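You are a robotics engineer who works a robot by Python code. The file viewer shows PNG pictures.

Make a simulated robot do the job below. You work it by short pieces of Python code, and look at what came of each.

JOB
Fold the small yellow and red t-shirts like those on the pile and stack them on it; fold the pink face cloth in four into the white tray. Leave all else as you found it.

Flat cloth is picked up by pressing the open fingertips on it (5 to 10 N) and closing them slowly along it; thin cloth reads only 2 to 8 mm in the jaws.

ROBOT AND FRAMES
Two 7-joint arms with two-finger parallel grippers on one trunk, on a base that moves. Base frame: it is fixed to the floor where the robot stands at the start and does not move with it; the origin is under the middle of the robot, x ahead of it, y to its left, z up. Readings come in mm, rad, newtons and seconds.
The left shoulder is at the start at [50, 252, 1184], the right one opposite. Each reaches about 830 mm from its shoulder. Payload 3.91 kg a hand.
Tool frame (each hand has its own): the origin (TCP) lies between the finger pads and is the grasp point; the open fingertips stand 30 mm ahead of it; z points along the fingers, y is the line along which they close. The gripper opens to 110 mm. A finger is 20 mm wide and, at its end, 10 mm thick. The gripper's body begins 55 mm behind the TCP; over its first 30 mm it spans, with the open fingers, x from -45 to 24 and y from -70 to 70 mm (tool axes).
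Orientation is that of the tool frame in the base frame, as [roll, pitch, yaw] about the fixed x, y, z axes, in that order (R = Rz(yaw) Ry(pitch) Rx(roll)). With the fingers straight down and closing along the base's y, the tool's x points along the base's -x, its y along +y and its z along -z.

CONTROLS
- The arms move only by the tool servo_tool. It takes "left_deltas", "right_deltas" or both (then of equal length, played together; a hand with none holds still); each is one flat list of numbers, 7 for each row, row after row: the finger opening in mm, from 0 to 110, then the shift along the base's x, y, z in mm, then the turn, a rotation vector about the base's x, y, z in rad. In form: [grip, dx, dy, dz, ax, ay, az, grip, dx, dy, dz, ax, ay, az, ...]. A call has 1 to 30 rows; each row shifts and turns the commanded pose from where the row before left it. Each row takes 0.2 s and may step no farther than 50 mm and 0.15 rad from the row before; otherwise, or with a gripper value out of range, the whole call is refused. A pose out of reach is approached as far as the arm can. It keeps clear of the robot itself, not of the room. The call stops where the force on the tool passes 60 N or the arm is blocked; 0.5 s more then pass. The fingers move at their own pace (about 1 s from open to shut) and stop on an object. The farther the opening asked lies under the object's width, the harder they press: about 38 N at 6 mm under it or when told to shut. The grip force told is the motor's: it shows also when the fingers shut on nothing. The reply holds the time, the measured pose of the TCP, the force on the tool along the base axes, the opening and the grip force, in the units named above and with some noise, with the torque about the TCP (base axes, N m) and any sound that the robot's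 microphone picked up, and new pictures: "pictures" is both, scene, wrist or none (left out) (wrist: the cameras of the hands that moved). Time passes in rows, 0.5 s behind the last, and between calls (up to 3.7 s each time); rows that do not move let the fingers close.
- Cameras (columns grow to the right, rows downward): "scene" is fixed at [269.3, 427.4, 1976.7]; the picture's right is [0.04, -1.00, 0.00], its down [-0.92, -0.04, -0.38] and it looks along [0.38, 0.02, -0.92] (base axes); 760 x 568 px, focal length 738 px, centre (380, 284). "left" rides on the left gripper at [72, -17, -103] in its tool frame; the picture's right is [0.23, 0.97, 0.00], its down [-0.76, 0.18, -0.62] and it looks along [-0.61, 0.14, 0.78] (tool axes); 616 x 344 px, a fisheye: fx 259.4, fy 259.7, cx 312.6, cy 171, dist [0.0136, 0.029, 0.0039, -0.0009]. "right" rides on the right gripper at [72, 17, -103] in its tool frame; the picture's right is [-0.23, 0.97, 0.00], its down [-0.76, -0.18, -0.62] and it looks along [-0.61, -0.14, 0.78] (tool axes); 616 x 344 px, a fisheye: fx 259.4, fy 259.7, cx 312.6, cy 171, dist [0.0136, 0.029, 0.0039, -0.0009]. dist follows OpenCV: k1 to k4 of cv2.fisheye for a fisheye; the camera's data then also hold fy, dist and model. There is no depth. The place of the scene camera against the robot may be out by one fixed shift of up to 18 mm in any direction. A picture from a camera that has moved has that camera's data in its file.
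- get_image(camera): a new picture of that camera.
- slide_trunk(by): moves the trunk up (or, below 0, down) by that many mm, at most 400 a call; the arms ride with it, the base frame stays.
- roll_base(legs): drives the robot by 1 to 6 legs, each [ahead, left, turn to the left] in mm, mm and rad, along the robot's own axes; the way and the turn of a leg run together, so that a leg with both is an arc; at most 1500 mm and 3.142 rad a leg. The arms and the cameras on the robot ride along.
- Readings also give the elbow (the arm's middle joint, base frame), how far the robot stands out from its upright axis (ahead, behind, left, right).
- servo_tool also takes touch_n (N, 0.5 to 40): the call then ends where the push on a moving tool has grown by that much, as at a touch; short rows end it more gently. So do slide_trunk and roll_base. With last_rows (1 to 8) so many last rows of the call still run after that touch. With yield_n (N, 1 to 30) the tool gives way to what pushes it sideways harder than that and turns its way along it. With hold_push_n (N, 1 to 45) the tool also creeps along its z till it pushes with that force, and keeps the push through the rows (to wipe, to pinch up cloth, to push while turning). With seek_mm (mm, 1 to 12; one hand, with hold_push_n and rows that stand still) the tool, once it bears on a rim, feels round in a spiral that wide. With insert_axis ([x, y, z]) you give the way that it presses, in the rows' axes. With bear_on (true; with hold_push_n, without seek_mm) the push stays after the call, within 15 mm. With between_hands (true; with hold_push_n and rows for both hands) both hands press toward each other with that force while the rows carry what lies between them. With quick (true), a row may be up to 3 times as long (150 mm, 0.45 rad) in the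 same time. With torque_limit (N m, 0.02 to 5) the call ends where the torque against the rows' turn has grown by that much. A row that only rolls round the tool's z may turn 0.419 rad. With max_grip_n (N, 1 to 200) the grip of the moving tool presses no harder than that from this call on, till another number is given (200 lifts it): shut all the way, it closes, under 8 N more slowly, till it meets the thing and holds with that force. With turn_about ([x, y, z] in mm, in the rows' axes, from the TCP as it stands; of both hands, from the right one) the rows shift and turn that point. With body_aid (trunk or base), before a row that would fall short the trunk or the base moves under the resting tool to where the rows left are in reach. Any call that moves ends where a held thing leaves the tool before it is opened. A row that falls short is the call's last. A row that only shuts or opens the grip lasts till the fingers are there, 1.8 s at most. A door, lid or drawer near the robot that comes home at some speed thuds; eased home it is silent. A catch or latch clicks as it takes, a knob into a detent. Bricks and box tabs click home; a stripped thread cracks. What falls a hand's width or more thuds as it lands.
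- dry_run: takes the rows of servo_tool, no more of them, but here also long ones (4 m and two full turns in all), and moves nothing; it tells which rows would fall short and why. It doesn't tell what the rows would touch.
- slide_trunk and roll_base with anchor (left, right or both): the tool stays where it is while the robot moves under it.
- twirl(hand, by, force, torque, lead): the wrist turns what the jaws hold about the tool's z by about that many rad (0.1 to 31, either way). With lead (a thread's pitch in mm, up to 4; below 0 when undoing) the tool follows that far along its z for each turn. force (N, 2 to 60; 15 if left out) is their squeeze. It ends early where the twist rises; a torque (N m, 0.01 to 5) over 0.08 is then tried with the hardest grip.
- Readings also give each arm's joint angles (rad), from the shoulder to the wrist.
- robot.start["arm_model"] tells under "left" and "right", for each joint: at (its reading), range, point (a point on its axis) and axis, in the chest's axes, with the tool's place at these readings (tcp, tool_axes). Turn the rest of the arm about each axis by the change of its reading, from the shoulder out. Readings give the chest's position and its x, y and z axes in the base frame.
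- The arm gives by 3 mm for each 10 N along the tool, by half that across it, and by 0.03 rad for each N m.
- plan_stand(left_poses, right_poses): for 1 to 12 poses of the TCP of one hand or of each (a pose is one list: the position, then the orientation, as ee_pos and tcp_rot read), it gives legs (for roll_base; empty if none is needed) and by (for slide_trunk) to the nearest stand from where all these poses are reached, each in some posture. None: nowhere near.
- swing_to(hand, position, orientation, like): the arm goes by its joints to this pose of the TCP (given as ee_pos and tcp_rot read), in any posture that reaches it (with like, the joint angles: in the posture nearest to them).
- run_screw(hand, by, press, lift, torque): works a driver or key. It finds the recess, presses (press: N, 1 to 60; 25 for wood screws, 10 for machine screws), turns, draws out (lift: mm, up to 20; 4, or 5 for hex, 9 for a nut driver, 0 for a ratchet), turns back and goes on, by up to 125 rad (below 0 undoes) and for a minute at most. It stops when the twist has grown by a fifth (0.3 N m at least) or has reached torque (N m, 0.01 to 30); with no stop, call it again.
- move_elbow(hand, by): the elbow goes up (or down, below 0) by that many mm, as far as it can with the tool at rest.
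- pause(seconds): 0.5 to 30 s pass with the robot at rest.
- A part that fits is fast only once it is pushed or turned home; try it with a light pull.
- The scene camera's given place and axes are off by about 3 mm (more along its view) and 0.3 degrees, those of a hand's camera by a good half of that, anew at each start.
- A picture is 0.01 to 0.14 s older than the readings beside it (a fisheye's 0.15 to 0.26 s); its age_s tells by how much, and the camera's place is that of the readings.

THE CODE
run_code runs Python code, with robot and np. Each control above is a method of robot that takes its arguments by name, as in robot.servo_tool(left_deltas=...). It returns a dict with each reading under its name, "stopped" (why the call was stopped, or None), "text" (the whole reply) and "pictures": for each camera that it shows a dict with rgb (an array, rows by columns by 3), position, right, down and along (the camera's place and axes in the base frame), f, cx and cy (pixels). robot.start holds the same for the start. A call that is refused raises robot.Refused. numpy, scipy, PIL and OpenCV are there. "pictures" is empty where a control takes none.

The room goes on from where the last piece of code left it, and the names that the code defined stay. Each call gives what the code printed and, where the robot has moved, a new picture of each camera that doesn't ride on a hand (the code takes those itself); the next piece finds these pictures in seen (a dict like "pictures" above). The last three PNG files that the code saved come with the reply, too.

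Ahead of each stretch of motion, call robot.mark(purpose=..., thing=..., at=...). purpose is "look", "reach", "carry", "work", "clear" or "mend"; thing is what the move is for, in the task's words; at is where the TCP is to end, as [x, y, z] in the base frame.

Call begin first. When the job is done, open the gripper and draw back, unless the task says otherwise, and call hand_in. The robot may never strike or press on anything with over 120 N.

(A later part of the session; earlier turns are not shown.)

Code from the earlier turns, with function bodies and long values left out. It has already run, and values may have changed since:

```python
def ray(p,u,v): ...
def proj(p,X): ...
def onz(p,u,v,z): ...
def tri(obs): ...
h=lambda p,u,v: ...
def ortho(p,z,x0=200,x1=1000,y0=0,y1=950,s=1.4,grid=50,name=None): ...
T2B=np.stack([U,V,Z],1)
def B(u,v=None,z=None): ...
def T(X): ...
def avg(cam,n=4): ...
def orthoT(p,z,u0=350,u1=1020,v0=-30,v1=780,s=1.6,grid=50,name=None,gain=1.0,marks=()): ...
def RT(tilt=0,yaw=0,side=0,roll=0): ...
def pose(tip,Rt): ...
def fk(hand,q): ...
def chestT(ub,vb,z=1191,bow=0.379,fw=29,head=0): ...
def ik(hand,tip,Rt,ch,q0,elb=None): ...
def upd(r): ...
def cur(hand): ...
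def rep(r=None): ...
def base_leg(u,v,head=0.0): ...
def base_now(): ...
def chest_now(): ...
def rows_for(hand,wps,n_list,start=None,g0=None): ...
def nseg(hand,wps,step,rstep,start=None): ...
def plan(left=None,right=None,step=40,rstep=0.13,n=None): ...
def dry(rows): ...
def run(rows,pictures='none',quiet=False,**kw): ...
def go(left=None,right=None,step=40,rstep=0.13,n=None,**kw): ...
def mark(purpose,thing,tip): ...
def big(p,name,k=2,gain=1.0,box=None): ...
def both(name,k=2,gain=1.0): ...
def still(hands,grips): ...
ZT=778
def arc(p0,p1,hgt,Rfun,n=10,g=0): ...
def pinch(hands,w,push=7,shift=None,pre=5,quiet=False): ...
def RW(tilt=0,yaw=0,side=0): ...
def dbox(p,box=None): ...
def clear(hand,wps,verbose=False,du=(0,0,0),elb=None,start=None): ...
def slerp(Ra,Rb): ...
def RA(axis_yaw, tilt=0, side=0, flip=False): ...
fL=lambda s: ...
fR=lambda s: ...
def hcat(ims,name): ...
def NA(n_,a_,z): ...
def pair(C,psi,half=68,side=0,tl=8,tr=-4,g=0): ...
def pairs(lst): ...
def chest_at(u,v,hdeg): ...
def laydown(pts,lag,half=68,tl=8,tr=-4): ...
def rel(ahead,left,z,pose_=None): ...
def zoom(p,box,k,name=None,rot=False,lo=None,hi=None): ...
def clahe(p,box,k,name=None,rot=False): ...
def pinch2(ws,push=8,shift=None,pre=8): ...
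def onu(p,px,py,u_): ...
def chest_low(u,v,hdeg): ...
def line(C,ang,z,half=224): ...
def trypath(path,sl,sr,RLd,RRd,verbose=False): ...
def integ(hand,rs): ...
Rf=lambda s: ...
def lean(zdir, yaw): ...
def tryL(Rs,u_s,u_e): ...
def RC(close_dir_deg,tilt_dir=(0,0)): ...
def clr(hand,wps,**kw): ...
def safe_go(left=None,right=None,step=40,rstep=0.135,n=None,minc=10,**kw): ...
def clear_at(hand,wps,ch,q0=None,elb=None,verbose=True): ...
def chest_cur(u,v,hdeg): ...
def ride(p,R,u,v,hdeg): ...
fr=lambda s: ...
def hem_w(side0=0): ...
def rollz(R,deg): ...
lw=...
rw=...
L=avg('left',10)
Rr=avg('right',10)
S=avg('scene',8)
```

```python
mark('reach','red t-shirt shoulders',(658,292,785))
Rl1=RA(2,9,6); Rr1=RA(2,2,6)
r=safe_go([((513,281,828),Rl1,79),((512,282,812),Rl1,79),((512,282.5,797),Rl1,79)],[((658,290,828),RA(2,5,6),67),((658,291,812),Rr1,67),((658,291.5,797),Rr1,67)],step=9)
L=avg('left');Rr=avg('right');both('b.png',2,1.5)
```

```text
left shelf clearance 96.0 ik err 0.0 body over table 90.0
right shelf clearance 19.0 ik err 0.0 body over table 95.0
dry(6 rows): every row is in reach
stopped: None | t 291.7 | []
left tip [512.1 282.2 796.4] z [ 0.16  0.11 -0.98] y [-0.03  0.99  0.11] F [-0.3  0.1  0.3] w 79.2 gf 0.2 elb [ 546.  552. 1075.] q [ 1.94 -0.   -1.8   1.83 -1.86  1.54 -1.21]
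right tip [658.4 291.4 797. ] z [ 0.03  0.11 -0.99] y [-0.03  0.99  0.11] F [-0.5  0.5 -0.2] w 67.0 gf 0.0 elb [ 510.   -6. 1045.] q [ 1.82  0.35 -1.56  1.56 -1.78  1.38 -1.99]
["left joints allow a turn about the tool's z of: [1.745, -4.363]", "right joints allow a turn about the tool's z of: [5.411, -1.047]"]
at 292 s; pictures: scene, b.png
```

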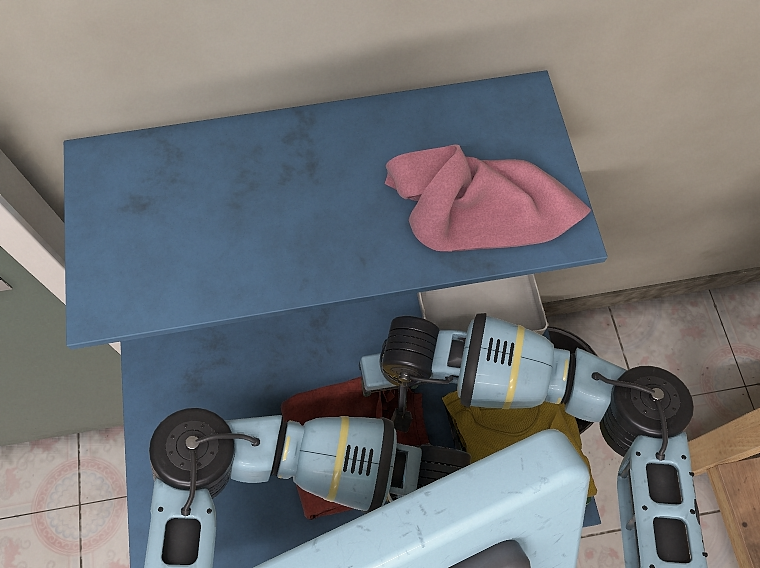

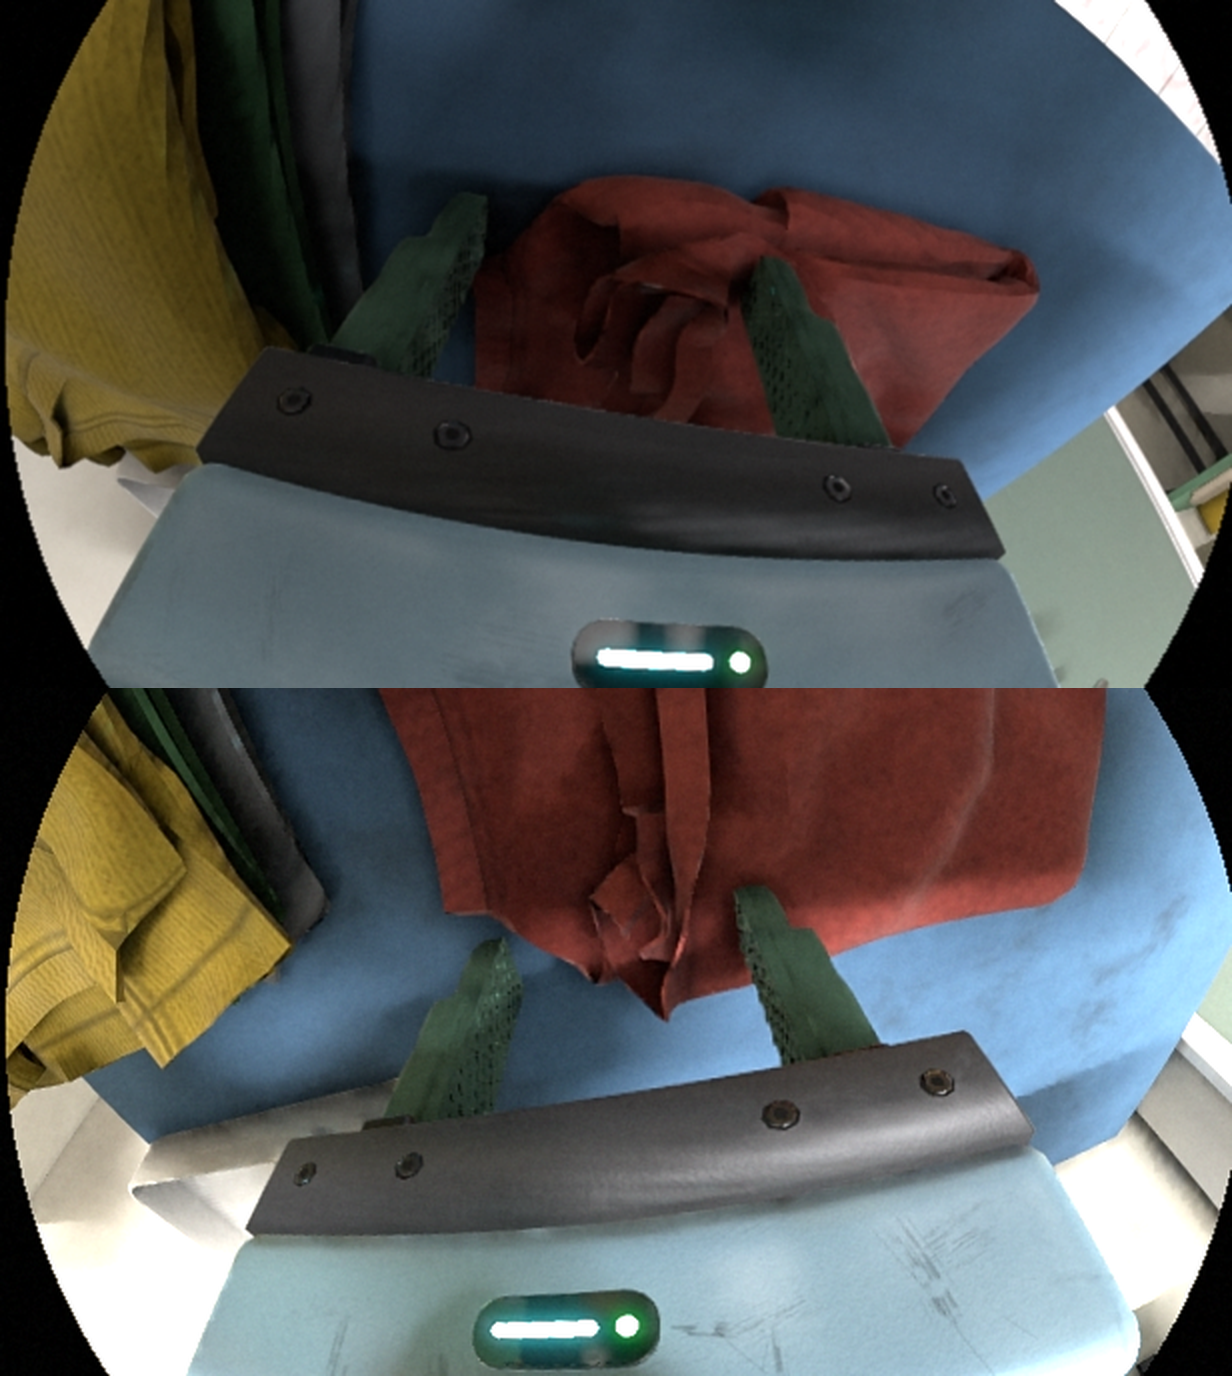

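```python
r=pinch2({'left':79,'right':67},push=9,shift={'left':(-0.01,0.42,0),'right':(-0.01,0.32,0)},pre=8)
L=avg('left');Rr=avg('right');both('b.png',2,1.5)
S=avg('scene',8);orthoT(S,ZT+14,420,730,180,560,3,name='o.png',gain=1.5)
```

```text
stopped: None | t 298.2 | []
left tip [512.9 299.1 787.1] z [ 0.16  0.11 -0.98] y [-0.03  0.99  0.11] F [-0.5  1.1  9.6] w 8.5 gf 36.9 elb [ 547.  568. 1071.] q [ 1.93  0.04 -1.82  1.87 -1.89  1.52 -1.21]
right tip [659.2 304.1 782.3] z [ 0.03  0.11 -0.99] y [-0.04  0.99  0.11] F [-0.2 -0.2 10.1] w 8.5 gf 27.0 elb [ 512.    7. 1037.] q [ 1.8   0.3  -1.57  1.51 -1.81  1.36 -1.99]
["left joints allow a turn about the tool's z of: [1.745, -4.363]", "right joints allow a turn about the tool's z of: [5.411, -1.047]"]
at 299 s; pictures: scene, b.png, o.png
```

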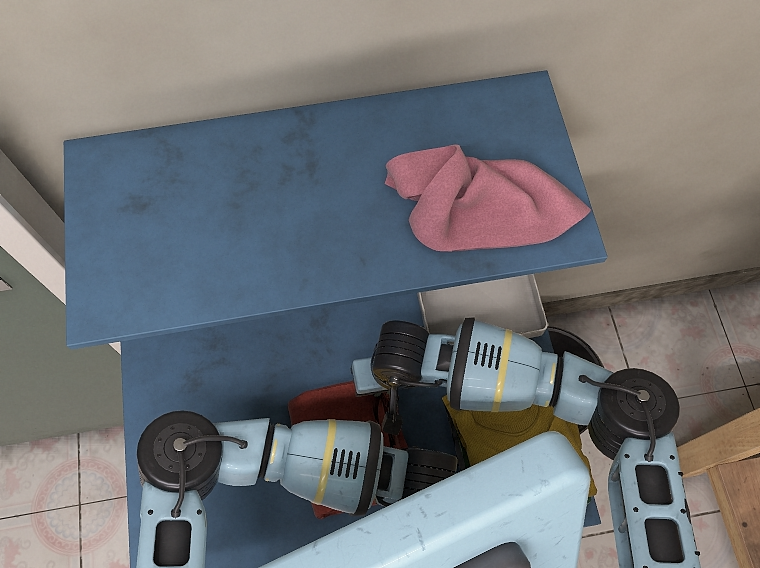

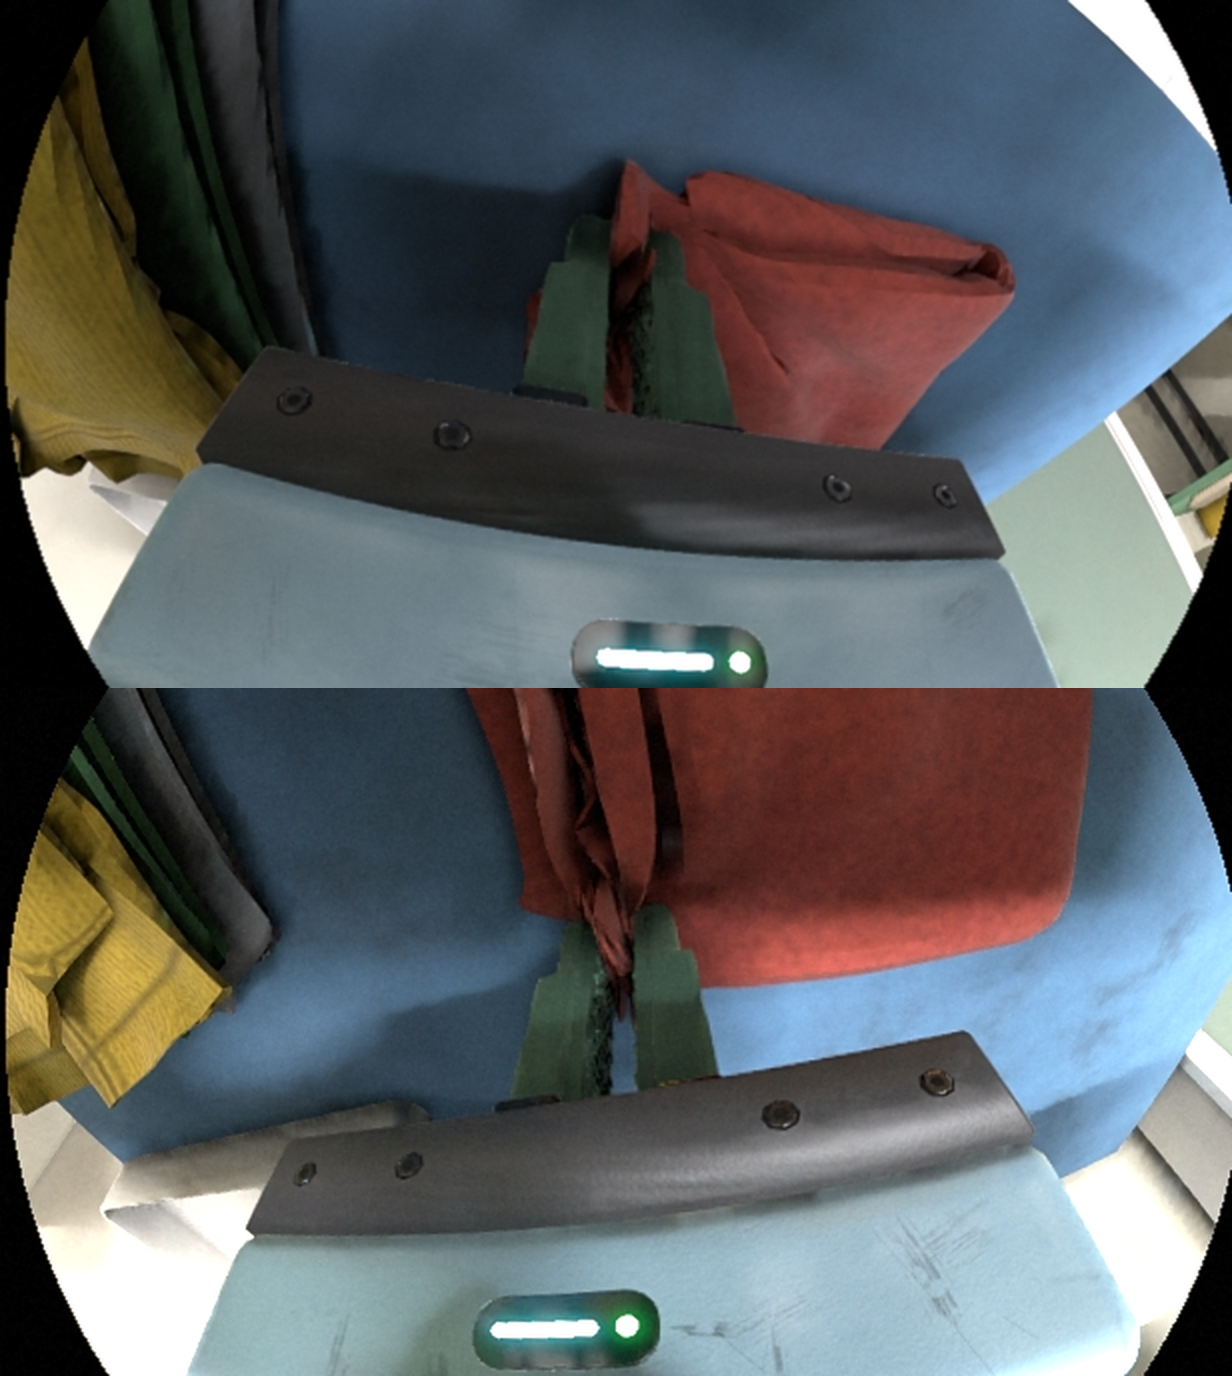

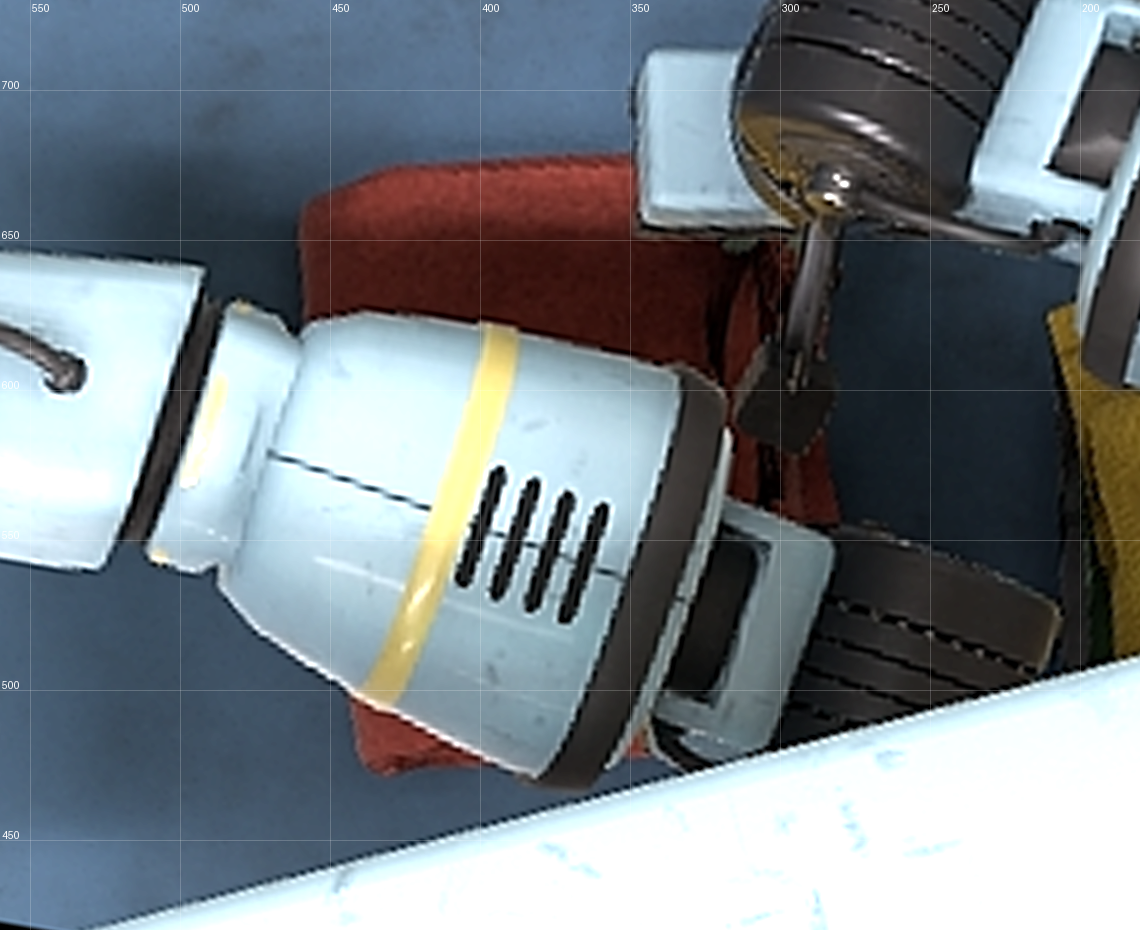

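```python
for px in ((885,795),(1113,738),(1193,985),(975,1043),(950,762),(1055,755)):
    print(px,T(onz(S,px[0]/2,px[1]/2,838)).round())
for px in ((968,1050),(1188,1000),(945,1045)):
    print('lower',px,T(onz(S,px[0]/2,px[1]/2,810)).round())
pl,RL_=cur('left');pr,RR_=cur('right'); H=np.linalg.norm((pr-pl)[:2])/2; print(H,(pl+pr)/2)
lst=[dict(C=(580,312,822),psi=-2,half=H,side=5,tl=13,tr=7),dict(C=(556,340,878),psi=-14,half=H,side=3,tl=12,tr=6),dict(C=(522,368,938),psi=-32,half=H,side=1,tl=9,tr=0),dict(C=(490,362,1005),psi=-52,half=H,side=0,tl=8,tr=-4)]
lw,rw=pairs(lst)
clr('left',lw);clr('right',rw,verbose=True);rows=plan(lw,rw,step=30);d=dry(rows)
```

```text
(885, 795) [615. 215. 838.]
(1113, 738) [629.  26. 838.]
(1193, 985) [433.  17. 838.]
(975, 1043) [421. 187. 838.]
(950, 762) [632. 158. 838.]
(1055, 755) [623.  75. 838.]
lower (968, 1050) [418. 189. 810.]
lower (1188, 1000) [425.  16. 810.]
lower (945, 1045) [425. 206. 810.]
73.19270609595131 [586.09 301.58 784.68]
left shelf clearance 94.0 ik err 0.0 body over table 114.0
[653. 309. 822.] clr 34 err 0.0 [ 1.86  0.31 -1.56  1.64 -1.86  1.42 -1.8 ] elb [ 514.    4. 1057.] wr [ 626.  291. 1040.]
[645. 314. 840.] clr 32 err 0.0 [ 1.89  0.3  -1.54  1.68 -1.84  1.47 -1.69] elb [ 517.    8. 1066.] wr [ 618.  300. 1058.]
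[636. 318. 859.] clr 35 err 0.0 [ 1.91  0.29 -1.53  1.7  -1.82  1.52 -1.59] elb [ 519.   13. 1075.] wr [ 610.  308. 1077.]
[627. 322. 878.] clr 42 err 0.0 [ 1.94  0.27 -1.51  1.72 -1.79  1.58 -1.49] elb [ 522.   19. 1085.] wr [ 602.  317. 1096.]
[613. 325. 898.] clr 46 err 0.0 [ 1.97  0.26 -1.47  1.74 -1.73  1.63 -1.36] elb [ 523.   21. 1093.] wr [ 595.  321. 1117.]
[599. 327. 918.] clr 37 err 0.0 [ 1.99  0.25 -1.44  1.76 -1.66  1.67 -1.24] elb [ 525.   24. 1101.] wr [ 589.  324. 1137.]
[584. 329. 938.] clr 37 err 0.0 [ 2.01  0.24 -1.41  1.77 -1.6   1.71 -1.1 ] elb [ 525.   26. 1110.] wr [ 582.  326. 1158.]
[568. 321. 960.] clr 47 err 0.0 [ 2.04  0.28 -1.37  1.83 -1.53  1.74 -0.95] elb [ 523.   16. 1120.] wr [ 570.  315. 1180.]
[552. 313. 982.] clr 60 err 0.0 [ 2.06  0.31 -1.33  1.88 -1.46  1.76 -0.8 ] elb [ 521.    6. 1130.] wr [ 558.  304. 1202.]
[ 535.  304. 1005.] clr 74 err 0.0 [ 2.1   0.34 -1.29  1.93 -1.39  1.77 -0.64] elb [ 518.   -4. 1142.] wr [ 544.  292. 1224.]
right shelf clearance 32.0 ik err 0.0 body over table 118.0
dry(13 rows): every row is in reach
at 299 s; pictures: scene
```

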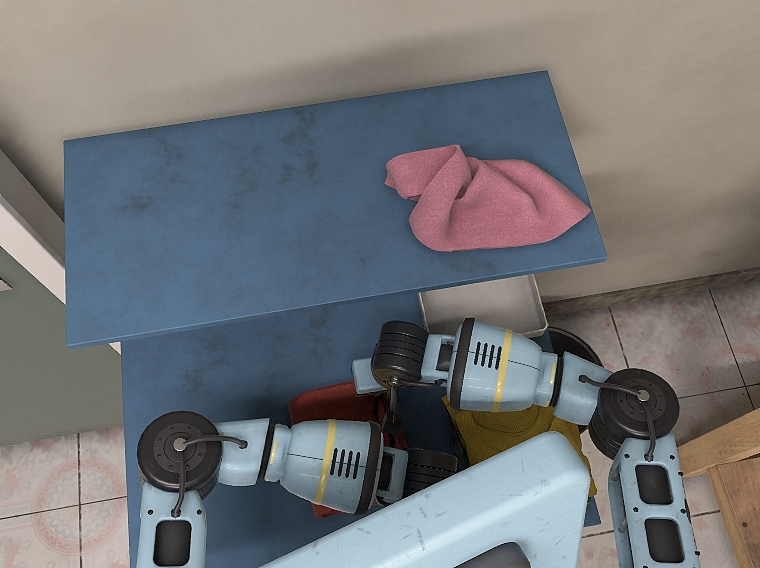

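```python
mark('carry','red t-shirt',(572,35,860))
r=run(rows)
L=avg('left');Rr=avg('right');both('b.png',2,1.4)
```

```text
stopped: None | t 301.8 | []
left tip [ 445.7  420.3 1001.3] z [ 0.08 -0.1  -0.99] y [ 0.79  0.62 -0.  ] F [ 0.2 -0.1 -0.5] w 7.8 gf 34.5 elb [ 510.  739. 1190.] q [ 2.27  0.57 -1.37  2.44 -1.33  1.56 -2.11]
right tip [ 534.4  303.9 1000.4] z [-0.05  0.05 -1.  ] y [ 0.79  0.61 -0.01] F [-0.6  1.  -0.5] w 8.1 gf 25.3 elb [ 518.   -7. 1149.] q [ 2.12  0.35 -1.33  1.94 -1.37  1.74 -0.65]
["left joints allow a turn about the tool's z of: [0.873, -5.236]", "right joints allow a turn about the tool's z of: [4.014, -2.269]"]
at 302 s; pictures: scene, b.png
```

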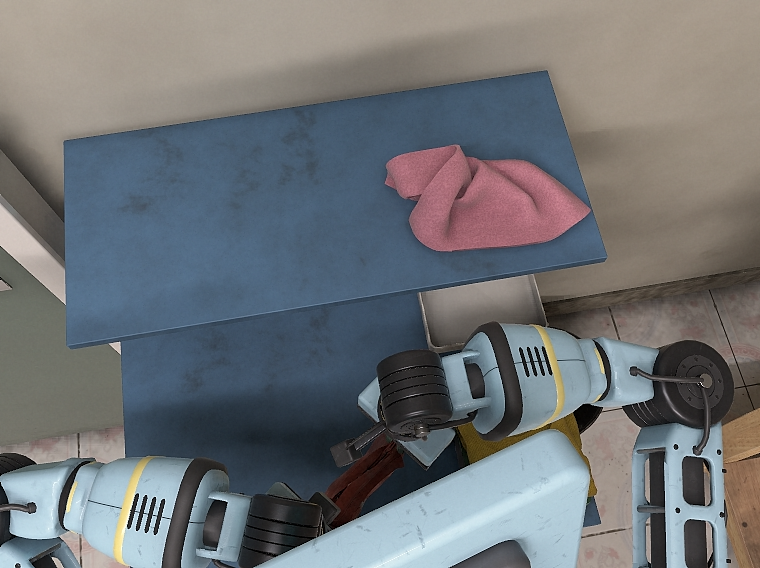

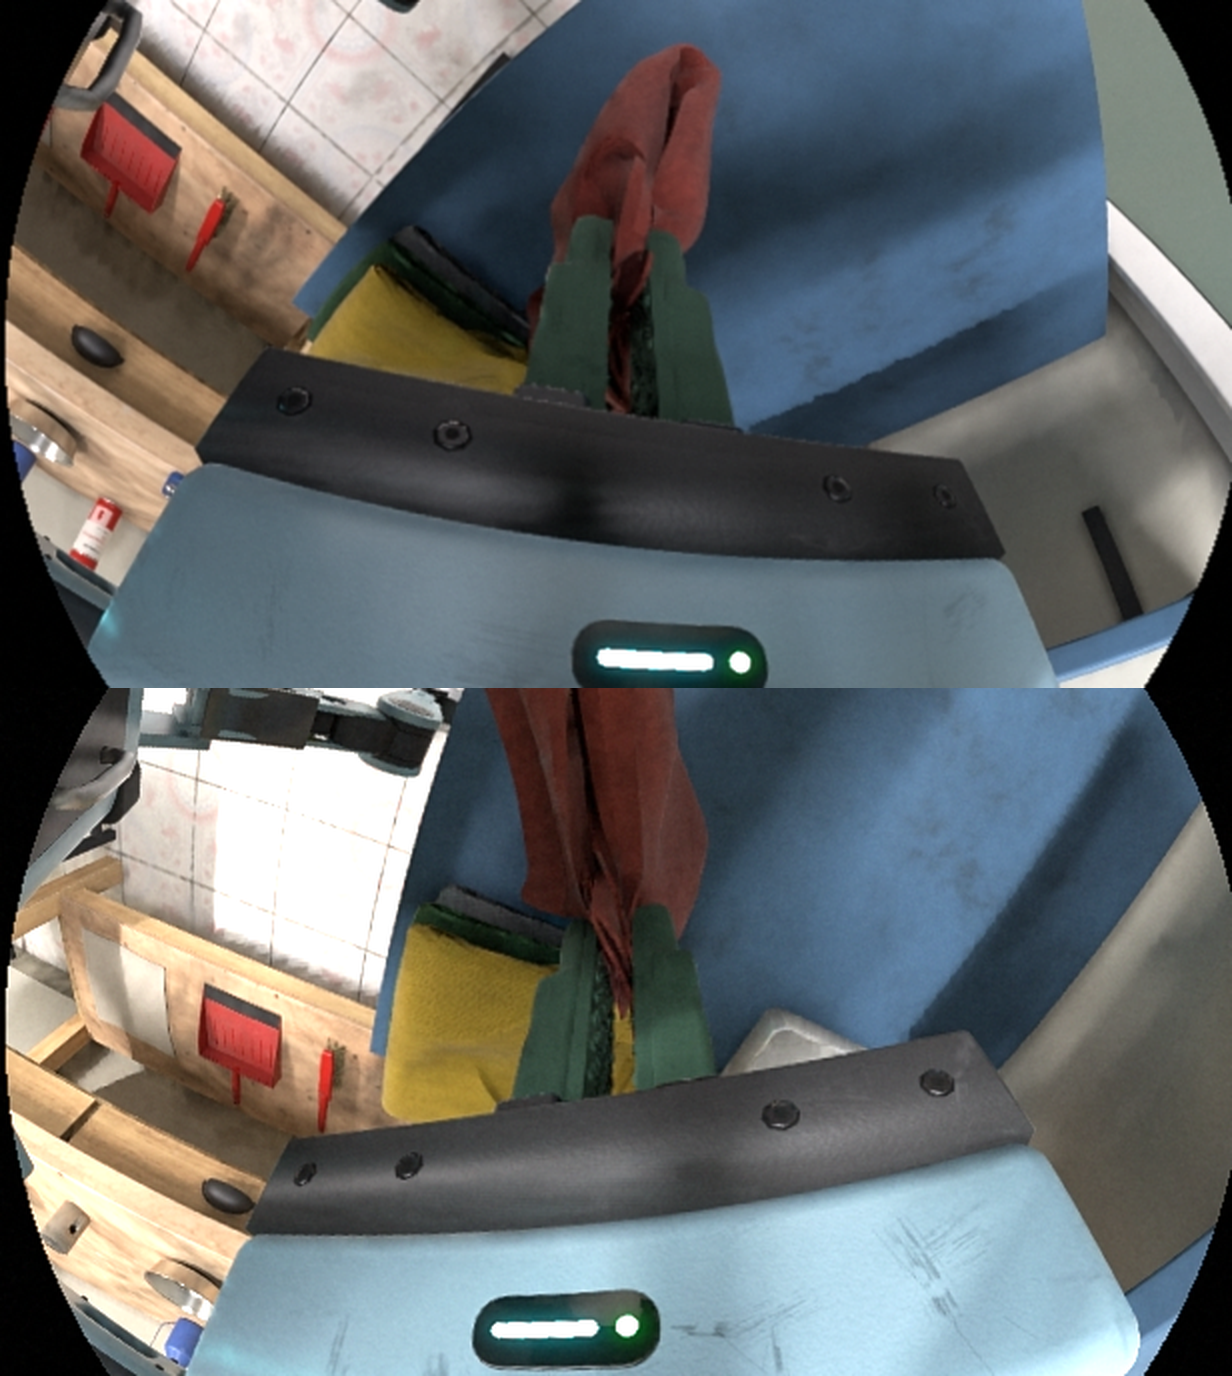

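```python
o,d_=ray(L,690/2,46/2); o=T(o); d_=T2B.T@d_
for q in ((428,443),(420,440),(435,450)):
    t=((np.array(q)-o[:2])@d_[:2])/(d_[:2]@d_[:2]); print(q,(o+t*d_).round())
print([ (o+d_*(z-o[2])/d_[2]).round() for z in (830,845,860,875)])
def lay_w(vc,lags):
    pts=[((428,vc,1012),0),((430,vc,992),0),((462,vc,973),-3),((508,vc,940),-8),((548,vc,895),-12),((572,vc,862),-12),((580,vc,864),-4),((640,vc,862),6)]
    return laydown(pts,lags,half=H)
for (u_,v_,hh) in ((120,340,-22),(120,300,-22),(125,260,-15),(110,320,-28)):
    ch=chest_cur(u_,v_,hh); lw,rw=lay_w(108,[0]*8)
    q,a=clear_at('right',rw,ch,verbose=False); q2,b=clear_at('left',lw,ch,verbose=False)
    print(u_,v_,hh,[(round(x[0]),round(x[1])) for x in a],[(round(x[0]),round(x[1])) for x in b],q.round(2),q2.round(2))
```

```text
(428, 443) [434. 462. 887.]
(420, 440) [428. 464. 914.]
(435, 450) [438. 460. 869.]
[array([448., 457., 830.]), array([444., 458., 845.]), array([441., 460., 860.]), array([437., 461., 875.])]
120 340 -22 [(200, 0), (198, 0), (158, 0), (100, 0), (50, 0), (27, 0), (49, 0), (28, 0)] [(75, 0), (66, 0), (50, 0), (35, 0), (35, 0), (40, 13), (33, 2), (34, 7)] [ 1.92  0.38 -1.48  1.37 -1.71  1.46 -0.98] [ 2.25  0.34 -1.95  1.67 -1.57  1.11 -2.98]
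120 300 -22 [(200, 0), (198, 0), (158, 0), (100, 0), (50, 0), (27, 0), (49, 0), (28, 0)] [(68, 0), (59, 0), (44, 0), (33, 0), (33, 0), (39, 13), (32, 2), (33, 6)] [ 1.93  0.31 -1.5   1.38 -1.71  1.45 -0.9 ] [ 2.3   0.44 -2.02  1.79 -1.57  1.07 -2.98]
125 260 -15 [(200, 0), (198, 0), (158, 0), (100, 0), (50, 0), (27, 0), (49, 0), (28, 0)] [(82, 0), (74, 0), (62, 0), (55, 0), (59, 9), (50, 23), (56, 12), (44, 14)] [ 1.93  0.44 -1.51  1.57 -1.73  1.45 -0.71] [ 2.35  0.36 -2.07  1.81 -1.57  1.   -2.98]
110 320 -28 [(200, 0), (198, 0), (158, 0), (100, 0), (50, 0), (27, 0), (49, 0), (28, 0)] [(59, 0), (50, 0), (34, 0), (22, 0), (22, 0), (31, 8), (28, 0), (27, 1)] [ 1.94  0.14 -1.5   1.15 -1.69  1.44 -1.06] [ 2.3   0.54 -2.02  1.8  -1.57  1.09 -2.98]
at 302 s; pictures: none, as the robot has not moved
```

```python
lw,rw=pairs([dict(C=(490,352,1020),psi=-56,half=H,side=0,tl=8,tr=-4)])
r=safe_go(lw,rw,step=14,quiet=True)
r=upd(robot.roll_base(legs=[base_leg(113,325,np.radians(-26))])); rep(r); print(base_now())
lw,rw=lay_w(108,[0,0,0,0,2,5,3,3])
clr('left',lw);clr('right',rw);d=dry(plan(lw,rw,step=25))
L=avg('left');Rr=avg('right');both('b.png',2,1.4)
```

```text
left shelf clearance 152.0 ik err 0.0 body over table 322.0
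right shelf clearance 78.0 ik err 0.0 body over table 323.0
dry(2 rows): every row is in reach
["left joints allow a turn about the tool's z of: [0.873, -0.349]", "right joints allow a turn about the tool's z of: [4.014, -2.443]"]
stopped: None | t 304.9 | []
left tip [ 421.4  260.8 1019.8] z [ 0.03 -0.14 -0.99] y [0.99 0.17 0.  ] F [ 0.3  0.1 -0.3] w 7.8 gf 34.3 elb [ 610.  528. 1202.] q [ 2.32  0.56 -1.34  2.4  -1.27  1.57 -2.2 ]
right tip [ 446.8  116.2 1019.5] z [-0.01  0.07 -1.  ] y [0.99 0.17 0.  ] F [-0.2  0.8 -0.3] w 7.8 gf 24.2 elb [ 304. -159. 1159.] q [ 2.16  0.38 -1.3   1.96 -1.33  1.76 -0.58]
(array([116.1, 323.4]), np.float64(-0.46))
left shelf clearance 25.0 ik err 0.0 body over table 147.0
right shelf clearance 27.0 ik err 0.0 body over table 149.0
dry(20 rows): every row is in reach
at 306 s; pictures: scene, b.png
```

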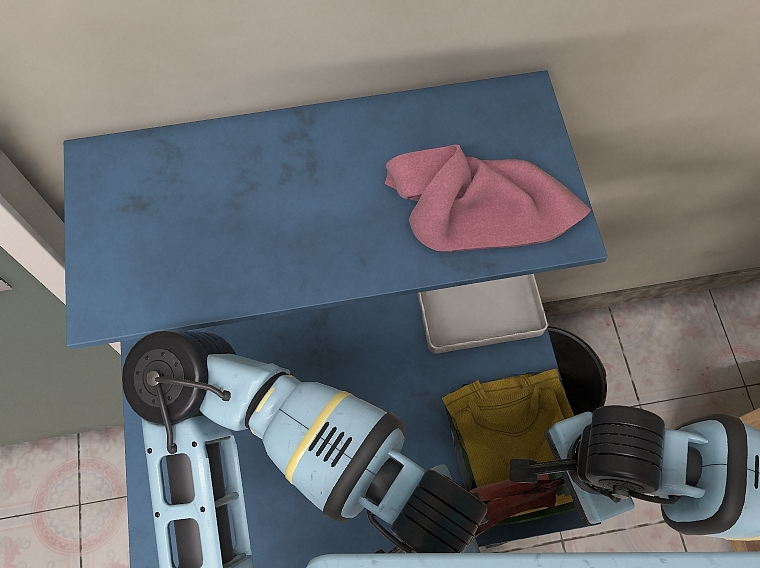

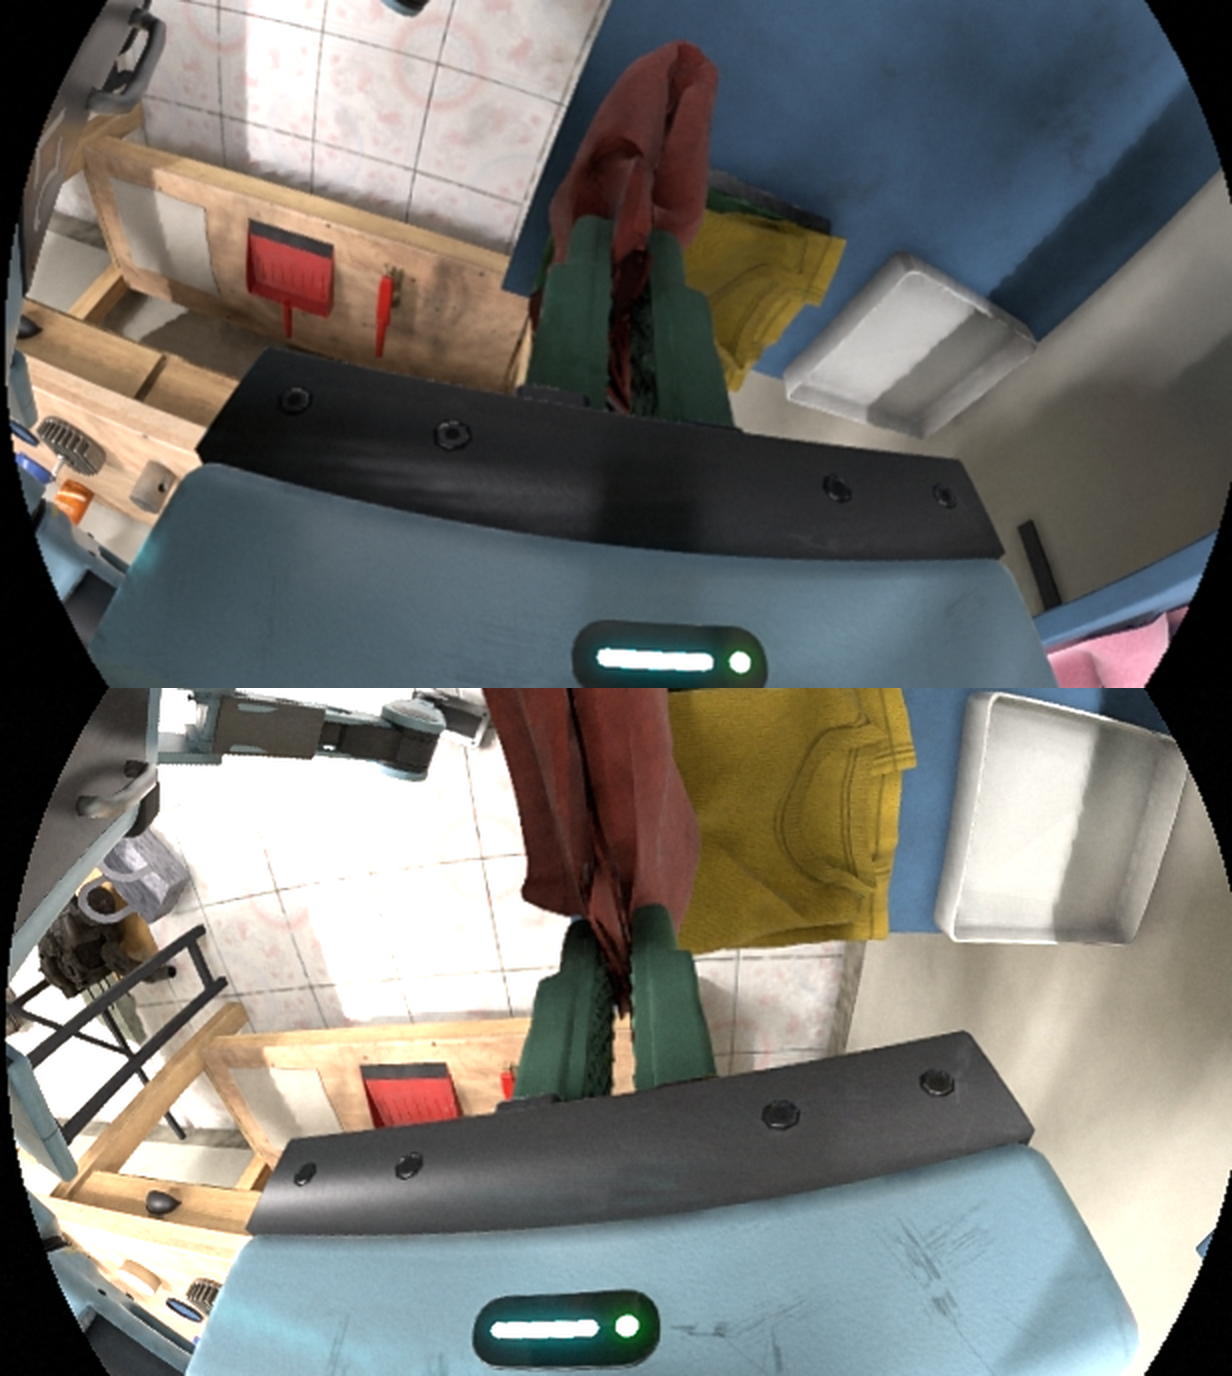

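```python
L=avg('left',8);Rr=avg('right',8);Ltray,Rtray=L,Rr
hcat([orthoT(L,840,380,700,-30,330,2.2,grid=20,gain=1.6),orthoT(Rr,840,380,700,-30,330,2.2,grid=20,gain=1.3)],'o.png')
hcat([orthoT(L,810,680,1020,-30,260,2.2,grid=20,gain=1.0),orthoT(Rr,810,680,1020,-30,260,2.2,grid=20,gain=1.0)],'o3.png')
S=avg('scene',6)
# yellow far-left corner and tray corner by triangulation
def tri3(obs):
    X,e=tri(obs); return T(X).round(1),e
print(tri3([(L,846/2,239/2),(S,442.5,397.5)]))
print(tri3([(Rr,887/2,(938-688)/2),(S,556.5,369)]))
o,d_=ray(L,682/2,43/2); o=T(o); d_=T2B.T@d_
print([ (o+d_*(z-o[2])/d_[2]).round() for z in (845,860,875,890)])
```

```text
(array([616.8, 213.8, 828.9]), [0.4, 0.4])
(array([632.6,  25.7, 827.5]), [3.0, 3.0])
[array([438., 290., 845.]), array([436., 293., 860.]), array([433., 296., 875.]), array([431., 299., 890.])]
at 306 s; pictures: o.png, o3.png
```

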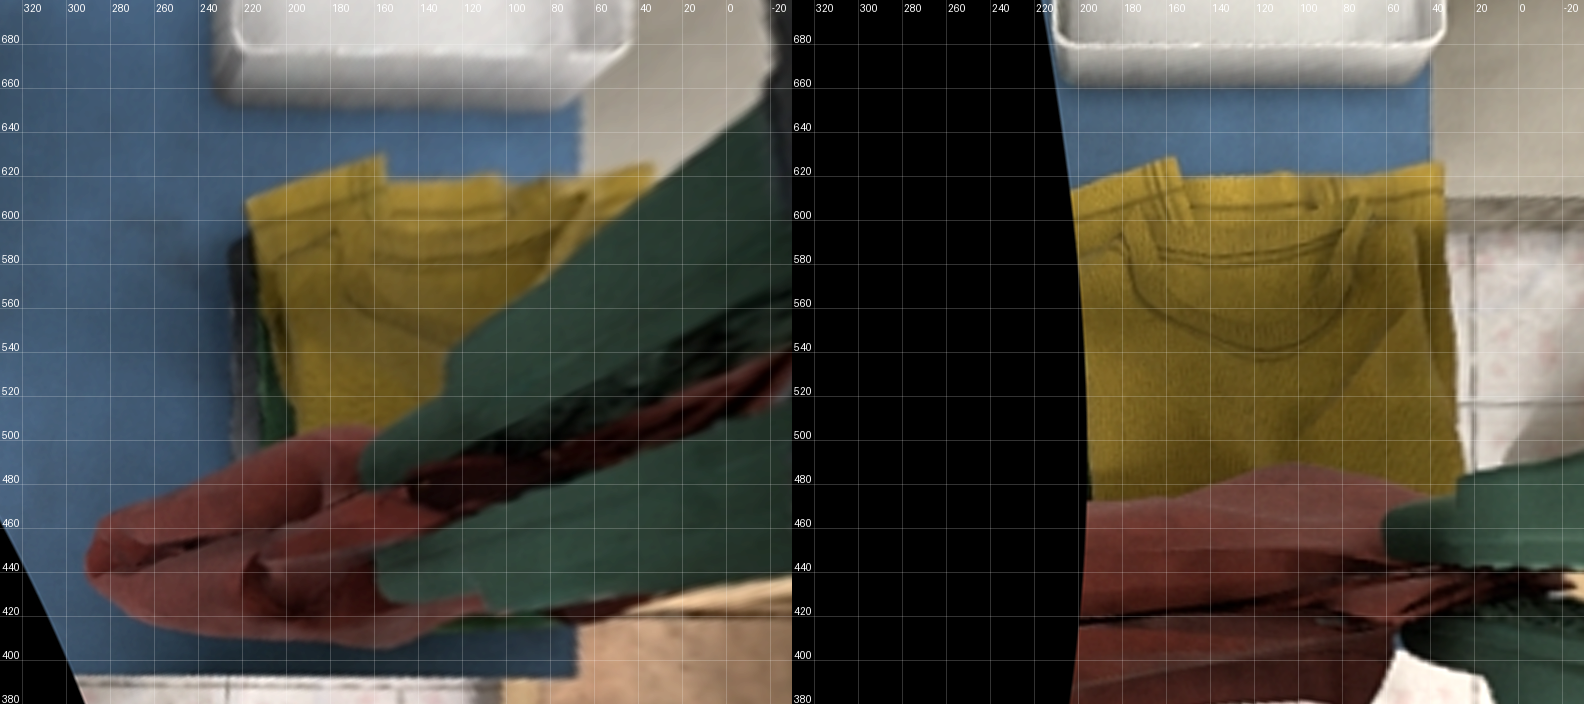

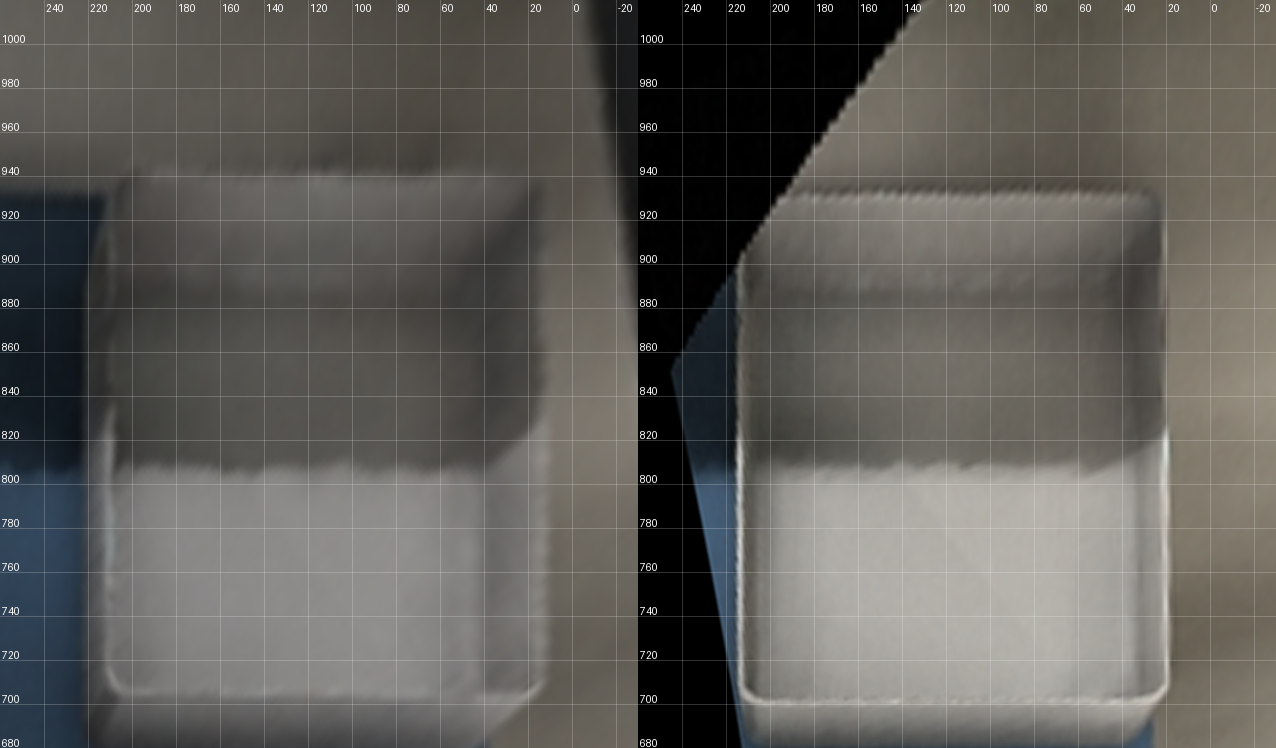

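```python
vc=107
pts=[((412,vc,1008),0),((415,vc,987),0),((450,vc,967),-3),((500,vc,934),-8),((542,vc,892),-12),((566,vc,860),-12)]
lw,rw=laydown(pts,[0,0,0,0,2,4],half=H)
r=safe_go(lw,rw,step=24)
L=avg('left');Rr=avg('right');both('b.png',2,1.4)
S=avg('scene',6);orthoT(S,852,380,720,-30,300,3,grid=20,name='o.png',gain=1.4)
```

```text
left shelf clearance 25.0 ik err 0.0 body over table 145.0
right shelf clearance 34.0 ik err 0.0 body over table 147.0
dry(15 rows): every row is in reach
stopped: None | t 309.9 | []
left tip [566.4 180.4 860.1] z [-0.19 -0.15 -0.97] y [ 0.98  0.06 -0.2 ] F [-1.1 -0.4  0.1] w 7.8 gf 34.2 elb [ 617.  521. 1082.] q [ 1.93  0.55 -1.54  1.78 -1.51  1.38 -2.96]
right tip [565.7  34.3 859.9] z [-0.21  0.07 -0.98] y [ 0.98  0.   -0.21] F [-0.2  0.8  0.5] w 7.8 gf 24.4 elb [ 334. -118. 1077.] q [ 1.92  0.23 -1.48  1.25 -1.55  1.72 -1.  ]
["left joints allow a turn about the tool's z of: [0.0, -5.934]", "right joints allow a turn about the tool's z of: [4.014, -1.92]"]
at 315 s; pictures: scene, b.png, o.png
```

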